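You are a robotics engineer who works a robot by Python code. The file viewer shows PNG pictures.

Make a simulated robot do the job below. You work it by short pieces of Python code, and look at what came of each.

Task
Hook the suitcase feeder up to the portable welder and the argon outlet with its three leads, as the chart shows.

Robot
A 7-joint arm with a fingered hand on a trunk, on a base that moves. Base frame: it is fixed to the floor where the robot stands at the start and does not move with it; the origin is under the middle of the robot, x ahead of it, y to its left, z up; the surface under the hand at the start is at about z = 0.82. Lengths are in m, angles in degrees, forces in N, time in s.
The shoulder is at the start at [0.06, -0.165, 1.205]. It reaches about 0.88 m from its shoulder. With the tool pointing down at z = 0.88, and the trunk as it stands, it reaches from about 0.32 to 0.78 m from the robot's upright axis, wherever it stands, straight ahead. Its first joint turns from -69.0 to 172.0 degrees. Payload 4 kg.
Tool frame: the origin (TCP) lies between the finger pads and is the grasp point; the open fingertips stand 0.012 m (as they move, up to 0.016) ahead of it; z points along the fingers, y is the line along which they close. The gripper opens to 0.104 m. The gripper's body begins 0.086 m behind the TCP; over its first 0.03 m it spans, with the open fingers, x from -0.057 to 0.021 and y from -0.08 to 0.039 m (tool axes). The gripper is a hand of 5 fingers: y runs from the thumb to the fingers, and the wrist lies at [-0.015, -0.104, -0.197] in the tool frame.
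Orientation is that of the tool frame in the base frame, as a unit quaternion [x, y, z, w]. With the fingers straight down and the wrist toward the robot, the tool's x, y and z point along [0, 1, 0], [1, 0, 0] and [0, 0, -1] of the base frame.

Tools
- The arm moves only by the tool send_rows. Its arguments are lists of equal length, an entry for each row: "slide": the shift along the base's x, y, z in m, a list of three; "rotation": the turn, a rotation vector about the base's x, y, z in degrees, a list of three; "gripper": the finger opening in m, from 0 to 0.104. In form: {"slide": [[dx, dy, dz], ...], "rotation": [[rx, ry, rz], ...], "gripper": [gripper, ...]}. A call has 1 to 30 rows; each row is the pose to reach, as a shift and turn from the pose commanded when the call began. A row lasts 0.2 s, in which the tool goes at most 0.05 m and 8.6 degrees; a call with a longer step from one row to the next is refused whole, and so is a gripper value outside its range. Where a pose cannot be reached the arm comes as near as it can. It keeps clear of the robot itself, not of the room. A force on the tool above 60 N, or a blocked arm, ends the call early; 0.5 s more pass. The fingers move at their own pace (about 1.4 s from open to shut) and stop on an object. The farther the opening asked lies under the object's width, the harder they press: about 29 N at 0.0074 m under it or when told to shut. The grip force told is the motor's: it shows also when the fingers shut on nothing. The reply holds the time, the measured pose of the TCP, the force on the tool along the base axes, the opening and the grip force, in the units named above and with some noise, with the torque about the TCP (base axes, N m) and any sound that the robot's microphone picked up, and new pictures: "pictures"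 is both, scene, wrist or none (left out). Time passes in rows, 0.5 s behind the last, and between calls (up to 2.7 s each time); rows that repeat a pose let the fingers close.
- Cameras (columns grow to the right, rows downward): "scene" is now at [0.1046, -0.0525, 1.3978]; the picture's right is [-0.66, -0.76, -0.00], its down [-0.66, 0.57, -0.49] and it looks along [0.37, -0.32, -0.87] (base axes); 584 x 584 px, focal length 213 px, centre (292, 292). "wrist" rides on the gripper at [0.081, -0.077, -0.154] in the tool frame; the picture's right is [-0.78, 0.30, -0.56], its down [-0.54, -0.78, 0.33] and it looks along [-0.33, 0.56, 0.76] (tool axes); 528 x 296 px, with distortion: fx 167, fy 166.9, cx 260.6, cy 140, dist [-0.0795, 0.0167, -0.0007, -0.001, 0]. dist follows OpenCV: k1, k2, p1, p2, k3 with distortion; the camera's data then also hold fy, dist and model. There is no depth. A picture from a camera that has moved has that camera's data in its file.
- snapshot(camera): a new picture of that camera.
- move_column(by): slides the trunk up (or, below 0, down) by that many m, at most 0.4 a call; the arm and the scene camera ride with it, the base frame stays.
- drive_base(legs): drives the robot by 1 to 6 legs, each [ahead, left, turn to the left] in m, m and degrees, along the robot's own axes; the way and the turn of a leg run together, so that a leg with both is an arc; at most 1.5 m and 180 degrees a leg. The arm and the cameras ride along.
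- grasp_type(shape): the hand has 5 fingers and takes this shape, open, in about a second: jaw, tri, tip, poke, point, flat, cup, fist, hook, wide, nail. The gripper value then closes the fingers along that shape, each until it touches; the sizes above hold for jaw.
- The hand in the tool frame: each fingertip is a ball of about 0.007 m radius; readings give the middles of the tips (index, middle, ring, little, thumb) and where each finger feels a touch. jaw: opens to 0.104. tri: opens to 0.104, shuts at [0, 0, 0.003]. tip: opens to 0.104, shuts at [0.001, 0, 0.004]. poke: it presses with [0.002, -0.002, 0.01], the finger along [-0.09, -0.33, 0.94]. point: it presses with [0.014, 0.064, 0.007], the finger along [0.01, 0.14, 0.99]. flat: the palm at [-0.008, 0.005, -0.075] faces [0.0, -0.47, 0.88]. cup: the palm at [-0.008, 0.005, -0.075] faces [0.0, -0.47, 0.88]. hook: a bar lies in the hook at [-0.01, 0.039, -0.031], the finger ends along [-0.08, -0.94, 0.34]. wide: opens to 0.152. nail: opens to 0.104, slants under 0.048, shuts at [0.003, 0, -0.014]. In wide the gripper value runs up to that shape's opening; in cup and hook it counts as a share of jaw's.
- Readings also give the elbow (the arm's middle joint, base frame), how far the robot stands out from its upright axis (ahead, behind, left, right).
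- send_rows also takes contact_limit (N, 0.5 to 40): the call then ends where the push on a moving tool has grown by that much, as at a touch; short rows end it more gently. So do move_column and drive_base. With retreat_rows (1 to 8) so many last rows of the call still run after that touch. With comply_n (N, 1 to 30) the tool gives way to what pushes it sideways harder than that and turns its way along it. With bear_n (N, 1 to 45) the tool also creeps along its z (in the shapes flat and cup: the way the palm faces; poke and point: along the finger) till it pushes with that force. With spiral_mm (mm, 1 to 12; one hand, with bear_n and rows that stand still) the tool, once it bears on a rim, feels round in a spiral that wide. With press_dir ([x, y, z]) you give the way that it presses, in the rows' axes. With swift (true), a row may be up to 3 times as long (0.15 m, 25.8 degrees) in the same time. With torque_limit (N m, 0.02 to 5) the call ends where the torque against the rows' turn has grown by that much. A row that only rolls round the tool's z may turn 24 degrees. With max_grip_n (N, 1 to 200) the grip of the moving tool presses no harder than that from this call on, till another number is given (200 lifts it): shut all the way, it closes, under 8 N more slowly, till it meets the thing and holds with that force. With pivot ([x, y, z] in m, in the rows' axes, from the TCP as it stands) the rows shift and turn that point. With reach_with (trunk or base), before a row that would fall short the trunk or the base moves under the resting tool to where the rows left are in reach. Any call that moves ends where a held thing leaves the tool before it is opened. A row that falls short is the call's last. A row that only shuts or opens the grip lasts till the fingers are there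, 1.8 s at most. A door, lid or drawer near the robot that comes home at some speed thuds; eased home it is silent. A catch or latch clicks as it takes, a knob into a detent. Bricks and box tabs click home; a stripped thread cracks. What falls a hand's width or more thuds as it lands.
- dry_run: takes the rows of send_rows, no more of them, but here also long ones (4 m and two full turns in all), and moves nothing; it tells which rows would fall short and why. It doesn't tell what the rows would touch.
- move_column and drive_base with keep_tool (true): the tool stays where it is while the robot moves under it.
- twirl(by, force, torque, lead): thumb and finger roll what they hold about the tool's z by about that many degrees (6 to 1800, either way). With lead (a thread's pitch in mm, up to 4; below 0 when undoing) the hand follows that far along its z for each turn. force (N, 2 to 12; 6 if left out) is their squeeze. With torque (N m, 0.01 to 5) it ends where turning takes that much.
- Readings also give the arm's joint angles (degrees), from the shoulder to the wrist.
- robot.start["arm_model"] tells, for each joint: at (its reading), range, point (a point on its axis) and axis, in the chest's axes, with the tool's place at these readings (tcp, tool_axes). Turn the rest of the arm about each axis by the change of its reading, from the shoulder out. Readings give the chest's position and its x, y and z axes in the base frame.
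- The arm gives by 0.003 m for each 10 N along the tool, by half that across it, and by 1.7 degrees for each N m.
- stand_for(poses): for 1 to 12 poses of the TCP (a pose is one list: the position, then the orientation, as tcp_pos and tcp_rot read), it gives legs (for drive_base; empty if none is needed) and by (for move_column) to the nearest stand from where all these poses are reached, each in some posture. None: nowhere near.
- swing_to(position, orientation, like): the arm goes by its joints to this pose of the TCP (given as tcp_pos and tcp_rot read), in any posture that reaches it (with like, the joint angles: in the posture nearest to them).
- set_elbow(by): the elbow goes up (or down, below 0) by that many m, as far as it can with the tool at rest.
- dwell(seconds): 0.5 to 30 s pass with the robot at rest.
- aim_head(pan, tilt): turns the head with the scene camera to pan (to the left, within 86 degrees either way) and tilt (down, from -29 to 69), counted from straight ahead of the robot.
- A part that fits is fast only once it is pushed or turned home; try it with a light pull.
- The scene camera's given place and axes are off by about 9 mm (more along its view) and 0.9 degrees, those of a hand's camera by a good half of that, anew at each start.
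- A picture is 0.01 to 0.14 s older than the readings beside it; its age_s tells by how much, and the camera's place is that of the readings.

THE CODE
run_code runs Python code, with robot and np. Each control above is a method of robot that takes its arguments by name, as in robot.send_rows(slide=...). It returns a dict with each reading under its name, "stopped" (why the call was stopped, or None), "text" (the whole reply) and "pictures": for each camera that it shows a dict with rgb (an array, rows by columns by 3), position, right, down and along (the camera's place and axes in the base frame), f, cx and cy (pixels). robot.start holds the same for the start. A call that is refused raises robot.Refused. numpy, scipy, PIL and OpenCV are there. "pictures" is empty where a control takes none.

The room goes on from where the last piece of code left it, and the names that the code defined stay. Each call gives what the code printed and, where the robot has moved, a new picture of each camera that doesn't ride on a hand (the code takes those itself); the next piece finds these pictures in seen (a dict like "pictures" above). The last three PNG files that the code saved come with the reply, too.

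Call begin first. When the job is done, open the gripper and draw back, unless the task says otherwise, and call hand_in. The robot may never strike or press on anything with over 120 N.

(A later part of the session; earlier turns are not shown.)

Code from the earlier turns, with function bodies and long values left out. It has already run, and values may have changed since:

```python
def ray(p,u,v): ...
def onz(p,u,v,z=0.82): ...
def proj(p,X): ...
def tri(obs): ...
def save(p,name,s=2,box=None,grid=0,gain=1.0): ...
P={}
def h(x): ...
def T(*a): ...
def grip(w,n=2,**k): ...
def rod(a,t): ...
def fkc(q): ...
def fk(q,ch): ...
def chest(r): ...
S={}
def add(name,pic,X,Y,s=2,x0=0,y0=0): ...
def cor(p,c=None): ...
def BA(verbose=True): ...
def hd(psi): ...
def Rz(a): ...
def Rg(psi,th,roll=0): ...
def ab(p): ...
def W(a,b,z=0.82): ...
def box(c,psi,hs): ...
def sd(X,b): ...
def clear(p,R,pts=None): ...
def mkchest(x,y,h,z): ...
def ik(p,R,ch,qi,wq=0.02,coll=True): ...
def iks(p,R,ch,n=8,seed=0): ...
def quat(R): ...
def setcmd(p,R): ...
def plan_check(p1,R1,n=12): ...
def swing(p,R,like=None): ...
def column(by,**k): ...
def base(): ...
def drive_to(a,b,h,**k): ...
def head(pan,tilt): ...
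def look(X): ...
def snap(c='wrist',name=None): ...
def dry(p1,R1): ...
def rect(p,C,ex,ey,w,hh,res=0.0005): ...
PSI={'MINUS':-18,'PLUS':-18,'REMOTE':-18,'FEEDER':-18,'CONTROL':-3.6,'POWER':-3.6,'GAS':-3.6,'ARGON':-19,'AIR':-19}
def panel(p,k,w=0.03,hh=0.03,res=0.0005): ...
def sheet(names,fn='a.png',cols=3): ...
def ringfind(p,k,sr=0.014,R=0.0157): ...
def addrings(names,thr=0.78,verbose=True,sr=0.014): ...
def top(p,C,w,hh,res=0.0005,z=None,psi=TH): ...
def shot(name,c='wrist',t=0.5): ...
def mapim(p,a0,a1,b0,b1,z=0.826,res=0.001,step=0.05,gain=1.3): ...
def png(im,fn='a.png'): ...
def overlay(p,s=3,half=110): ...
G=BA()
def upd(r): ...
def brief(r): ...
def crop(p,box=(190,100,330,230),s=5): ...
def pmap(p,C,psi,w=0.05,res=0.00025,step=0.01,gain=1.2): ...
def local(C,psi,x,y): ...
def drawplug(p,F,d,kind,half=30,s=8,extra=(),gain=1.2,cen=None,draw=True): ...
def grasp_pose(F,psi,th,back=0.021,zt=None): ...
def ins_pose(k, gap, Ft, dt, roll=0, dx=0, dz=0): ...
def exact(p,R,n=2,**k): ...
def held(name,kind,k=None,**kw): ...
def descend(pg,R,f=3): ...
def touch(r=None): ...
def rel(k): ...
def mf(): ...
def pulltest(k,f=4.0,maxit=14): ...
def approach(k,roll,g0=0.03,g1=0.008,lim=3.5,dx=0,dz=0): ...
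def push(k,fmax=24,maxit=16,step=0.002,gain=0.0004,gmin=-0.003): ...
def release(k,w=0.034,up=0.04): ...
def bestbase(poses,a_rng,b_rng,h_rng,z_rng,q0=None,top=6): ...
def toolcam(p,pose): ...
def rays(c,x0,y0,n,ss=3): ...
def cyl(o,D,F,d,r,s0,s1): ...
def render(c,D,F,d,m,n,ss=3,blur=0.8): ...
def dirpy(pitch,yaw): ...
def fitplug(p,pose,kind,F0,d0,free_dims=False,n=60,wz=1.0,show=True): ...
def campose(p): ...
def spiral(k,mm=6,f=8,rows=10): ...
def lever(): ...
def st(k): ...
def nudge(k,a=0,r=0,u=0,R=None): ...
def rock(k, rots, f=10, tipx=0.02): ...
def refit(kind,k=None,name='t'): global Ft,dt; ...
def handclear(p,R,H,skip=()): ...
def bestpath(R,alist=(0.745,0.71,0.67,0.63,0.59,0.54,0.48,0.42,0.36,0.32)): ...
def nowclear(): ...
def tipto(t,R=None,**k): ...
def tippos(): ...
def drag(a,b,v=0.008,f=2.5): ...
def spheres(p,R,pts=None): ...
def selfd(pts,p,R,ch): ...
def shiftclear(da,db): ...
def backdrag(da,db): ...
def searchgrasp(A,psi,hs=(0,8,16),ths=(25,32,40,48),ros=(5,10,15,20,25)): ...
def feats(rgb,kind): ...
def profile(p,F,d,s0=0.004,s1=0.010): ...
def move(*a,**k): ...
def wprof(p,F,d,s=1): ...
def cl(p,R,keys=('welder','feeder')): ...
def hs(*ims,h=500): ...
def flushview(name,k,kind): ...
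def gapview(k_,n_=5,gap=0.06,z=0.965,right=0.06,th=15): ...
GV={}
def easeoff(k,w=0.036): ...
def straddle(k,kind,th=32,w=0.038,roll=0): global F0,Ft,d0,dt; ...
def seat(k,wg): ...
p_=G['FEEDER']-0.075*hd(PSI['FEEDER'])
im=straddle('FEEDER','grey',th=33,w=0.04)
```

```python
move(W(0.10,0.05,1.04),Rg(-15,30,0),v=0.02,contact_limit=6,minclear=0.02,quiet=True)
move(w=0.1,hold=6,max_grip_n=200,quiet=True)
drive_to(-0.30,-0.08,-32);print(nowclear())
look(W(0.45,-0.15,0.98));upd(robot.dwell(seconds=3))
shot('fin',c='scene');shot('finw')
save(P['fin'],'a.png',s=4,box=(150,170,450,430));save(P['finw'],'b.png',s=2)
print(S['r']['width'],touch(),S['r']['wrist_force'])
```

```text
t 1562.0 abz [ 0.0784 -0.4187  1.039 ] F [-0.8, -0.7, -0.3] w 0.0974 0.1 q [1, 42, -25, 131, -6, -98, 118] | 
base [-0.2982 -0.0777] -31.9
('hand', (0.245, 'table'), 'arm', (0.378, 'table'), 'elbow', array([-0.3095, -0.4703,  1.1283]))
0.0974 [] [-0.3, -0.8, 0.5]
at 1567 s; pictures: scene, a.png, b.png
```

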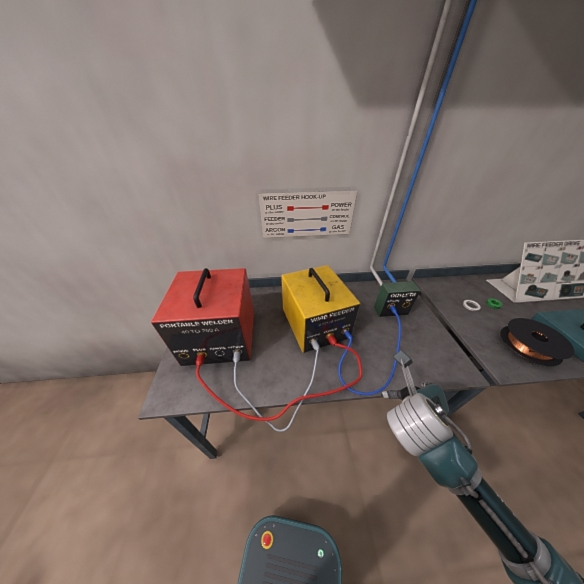

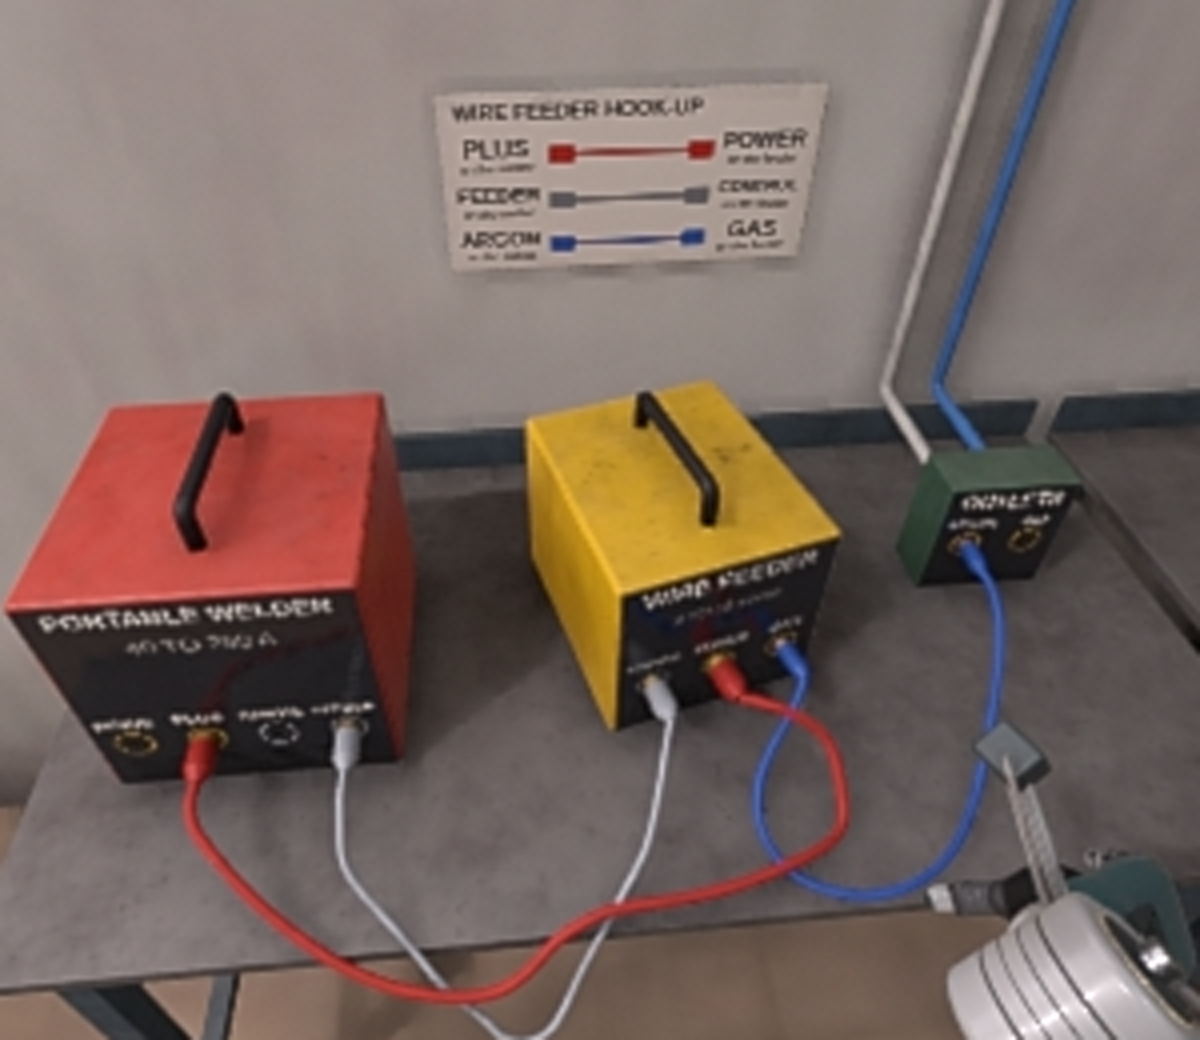

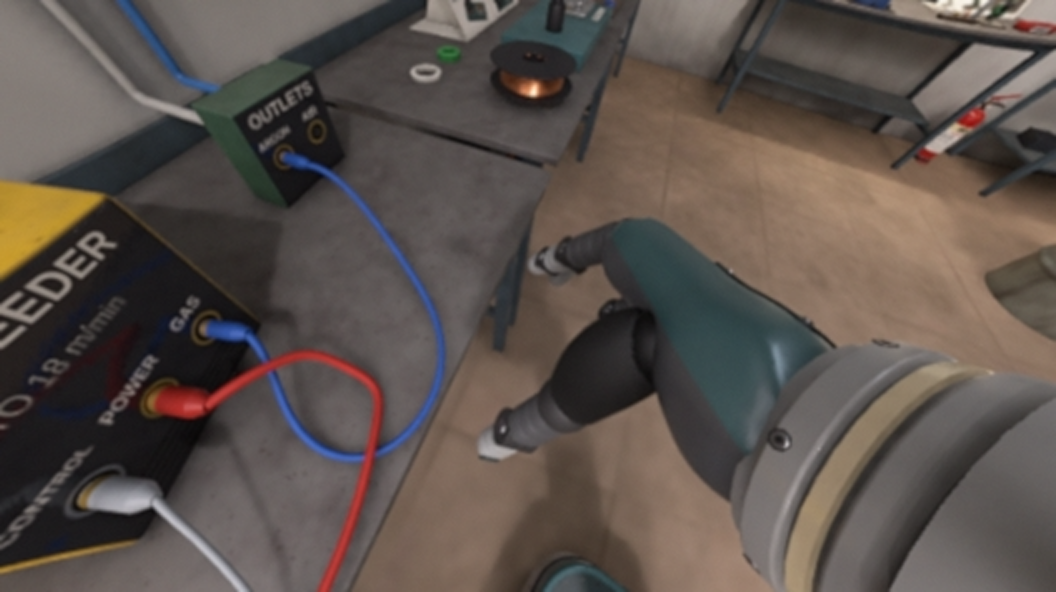

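Request:
hand_in()

```text
Handed in.
```

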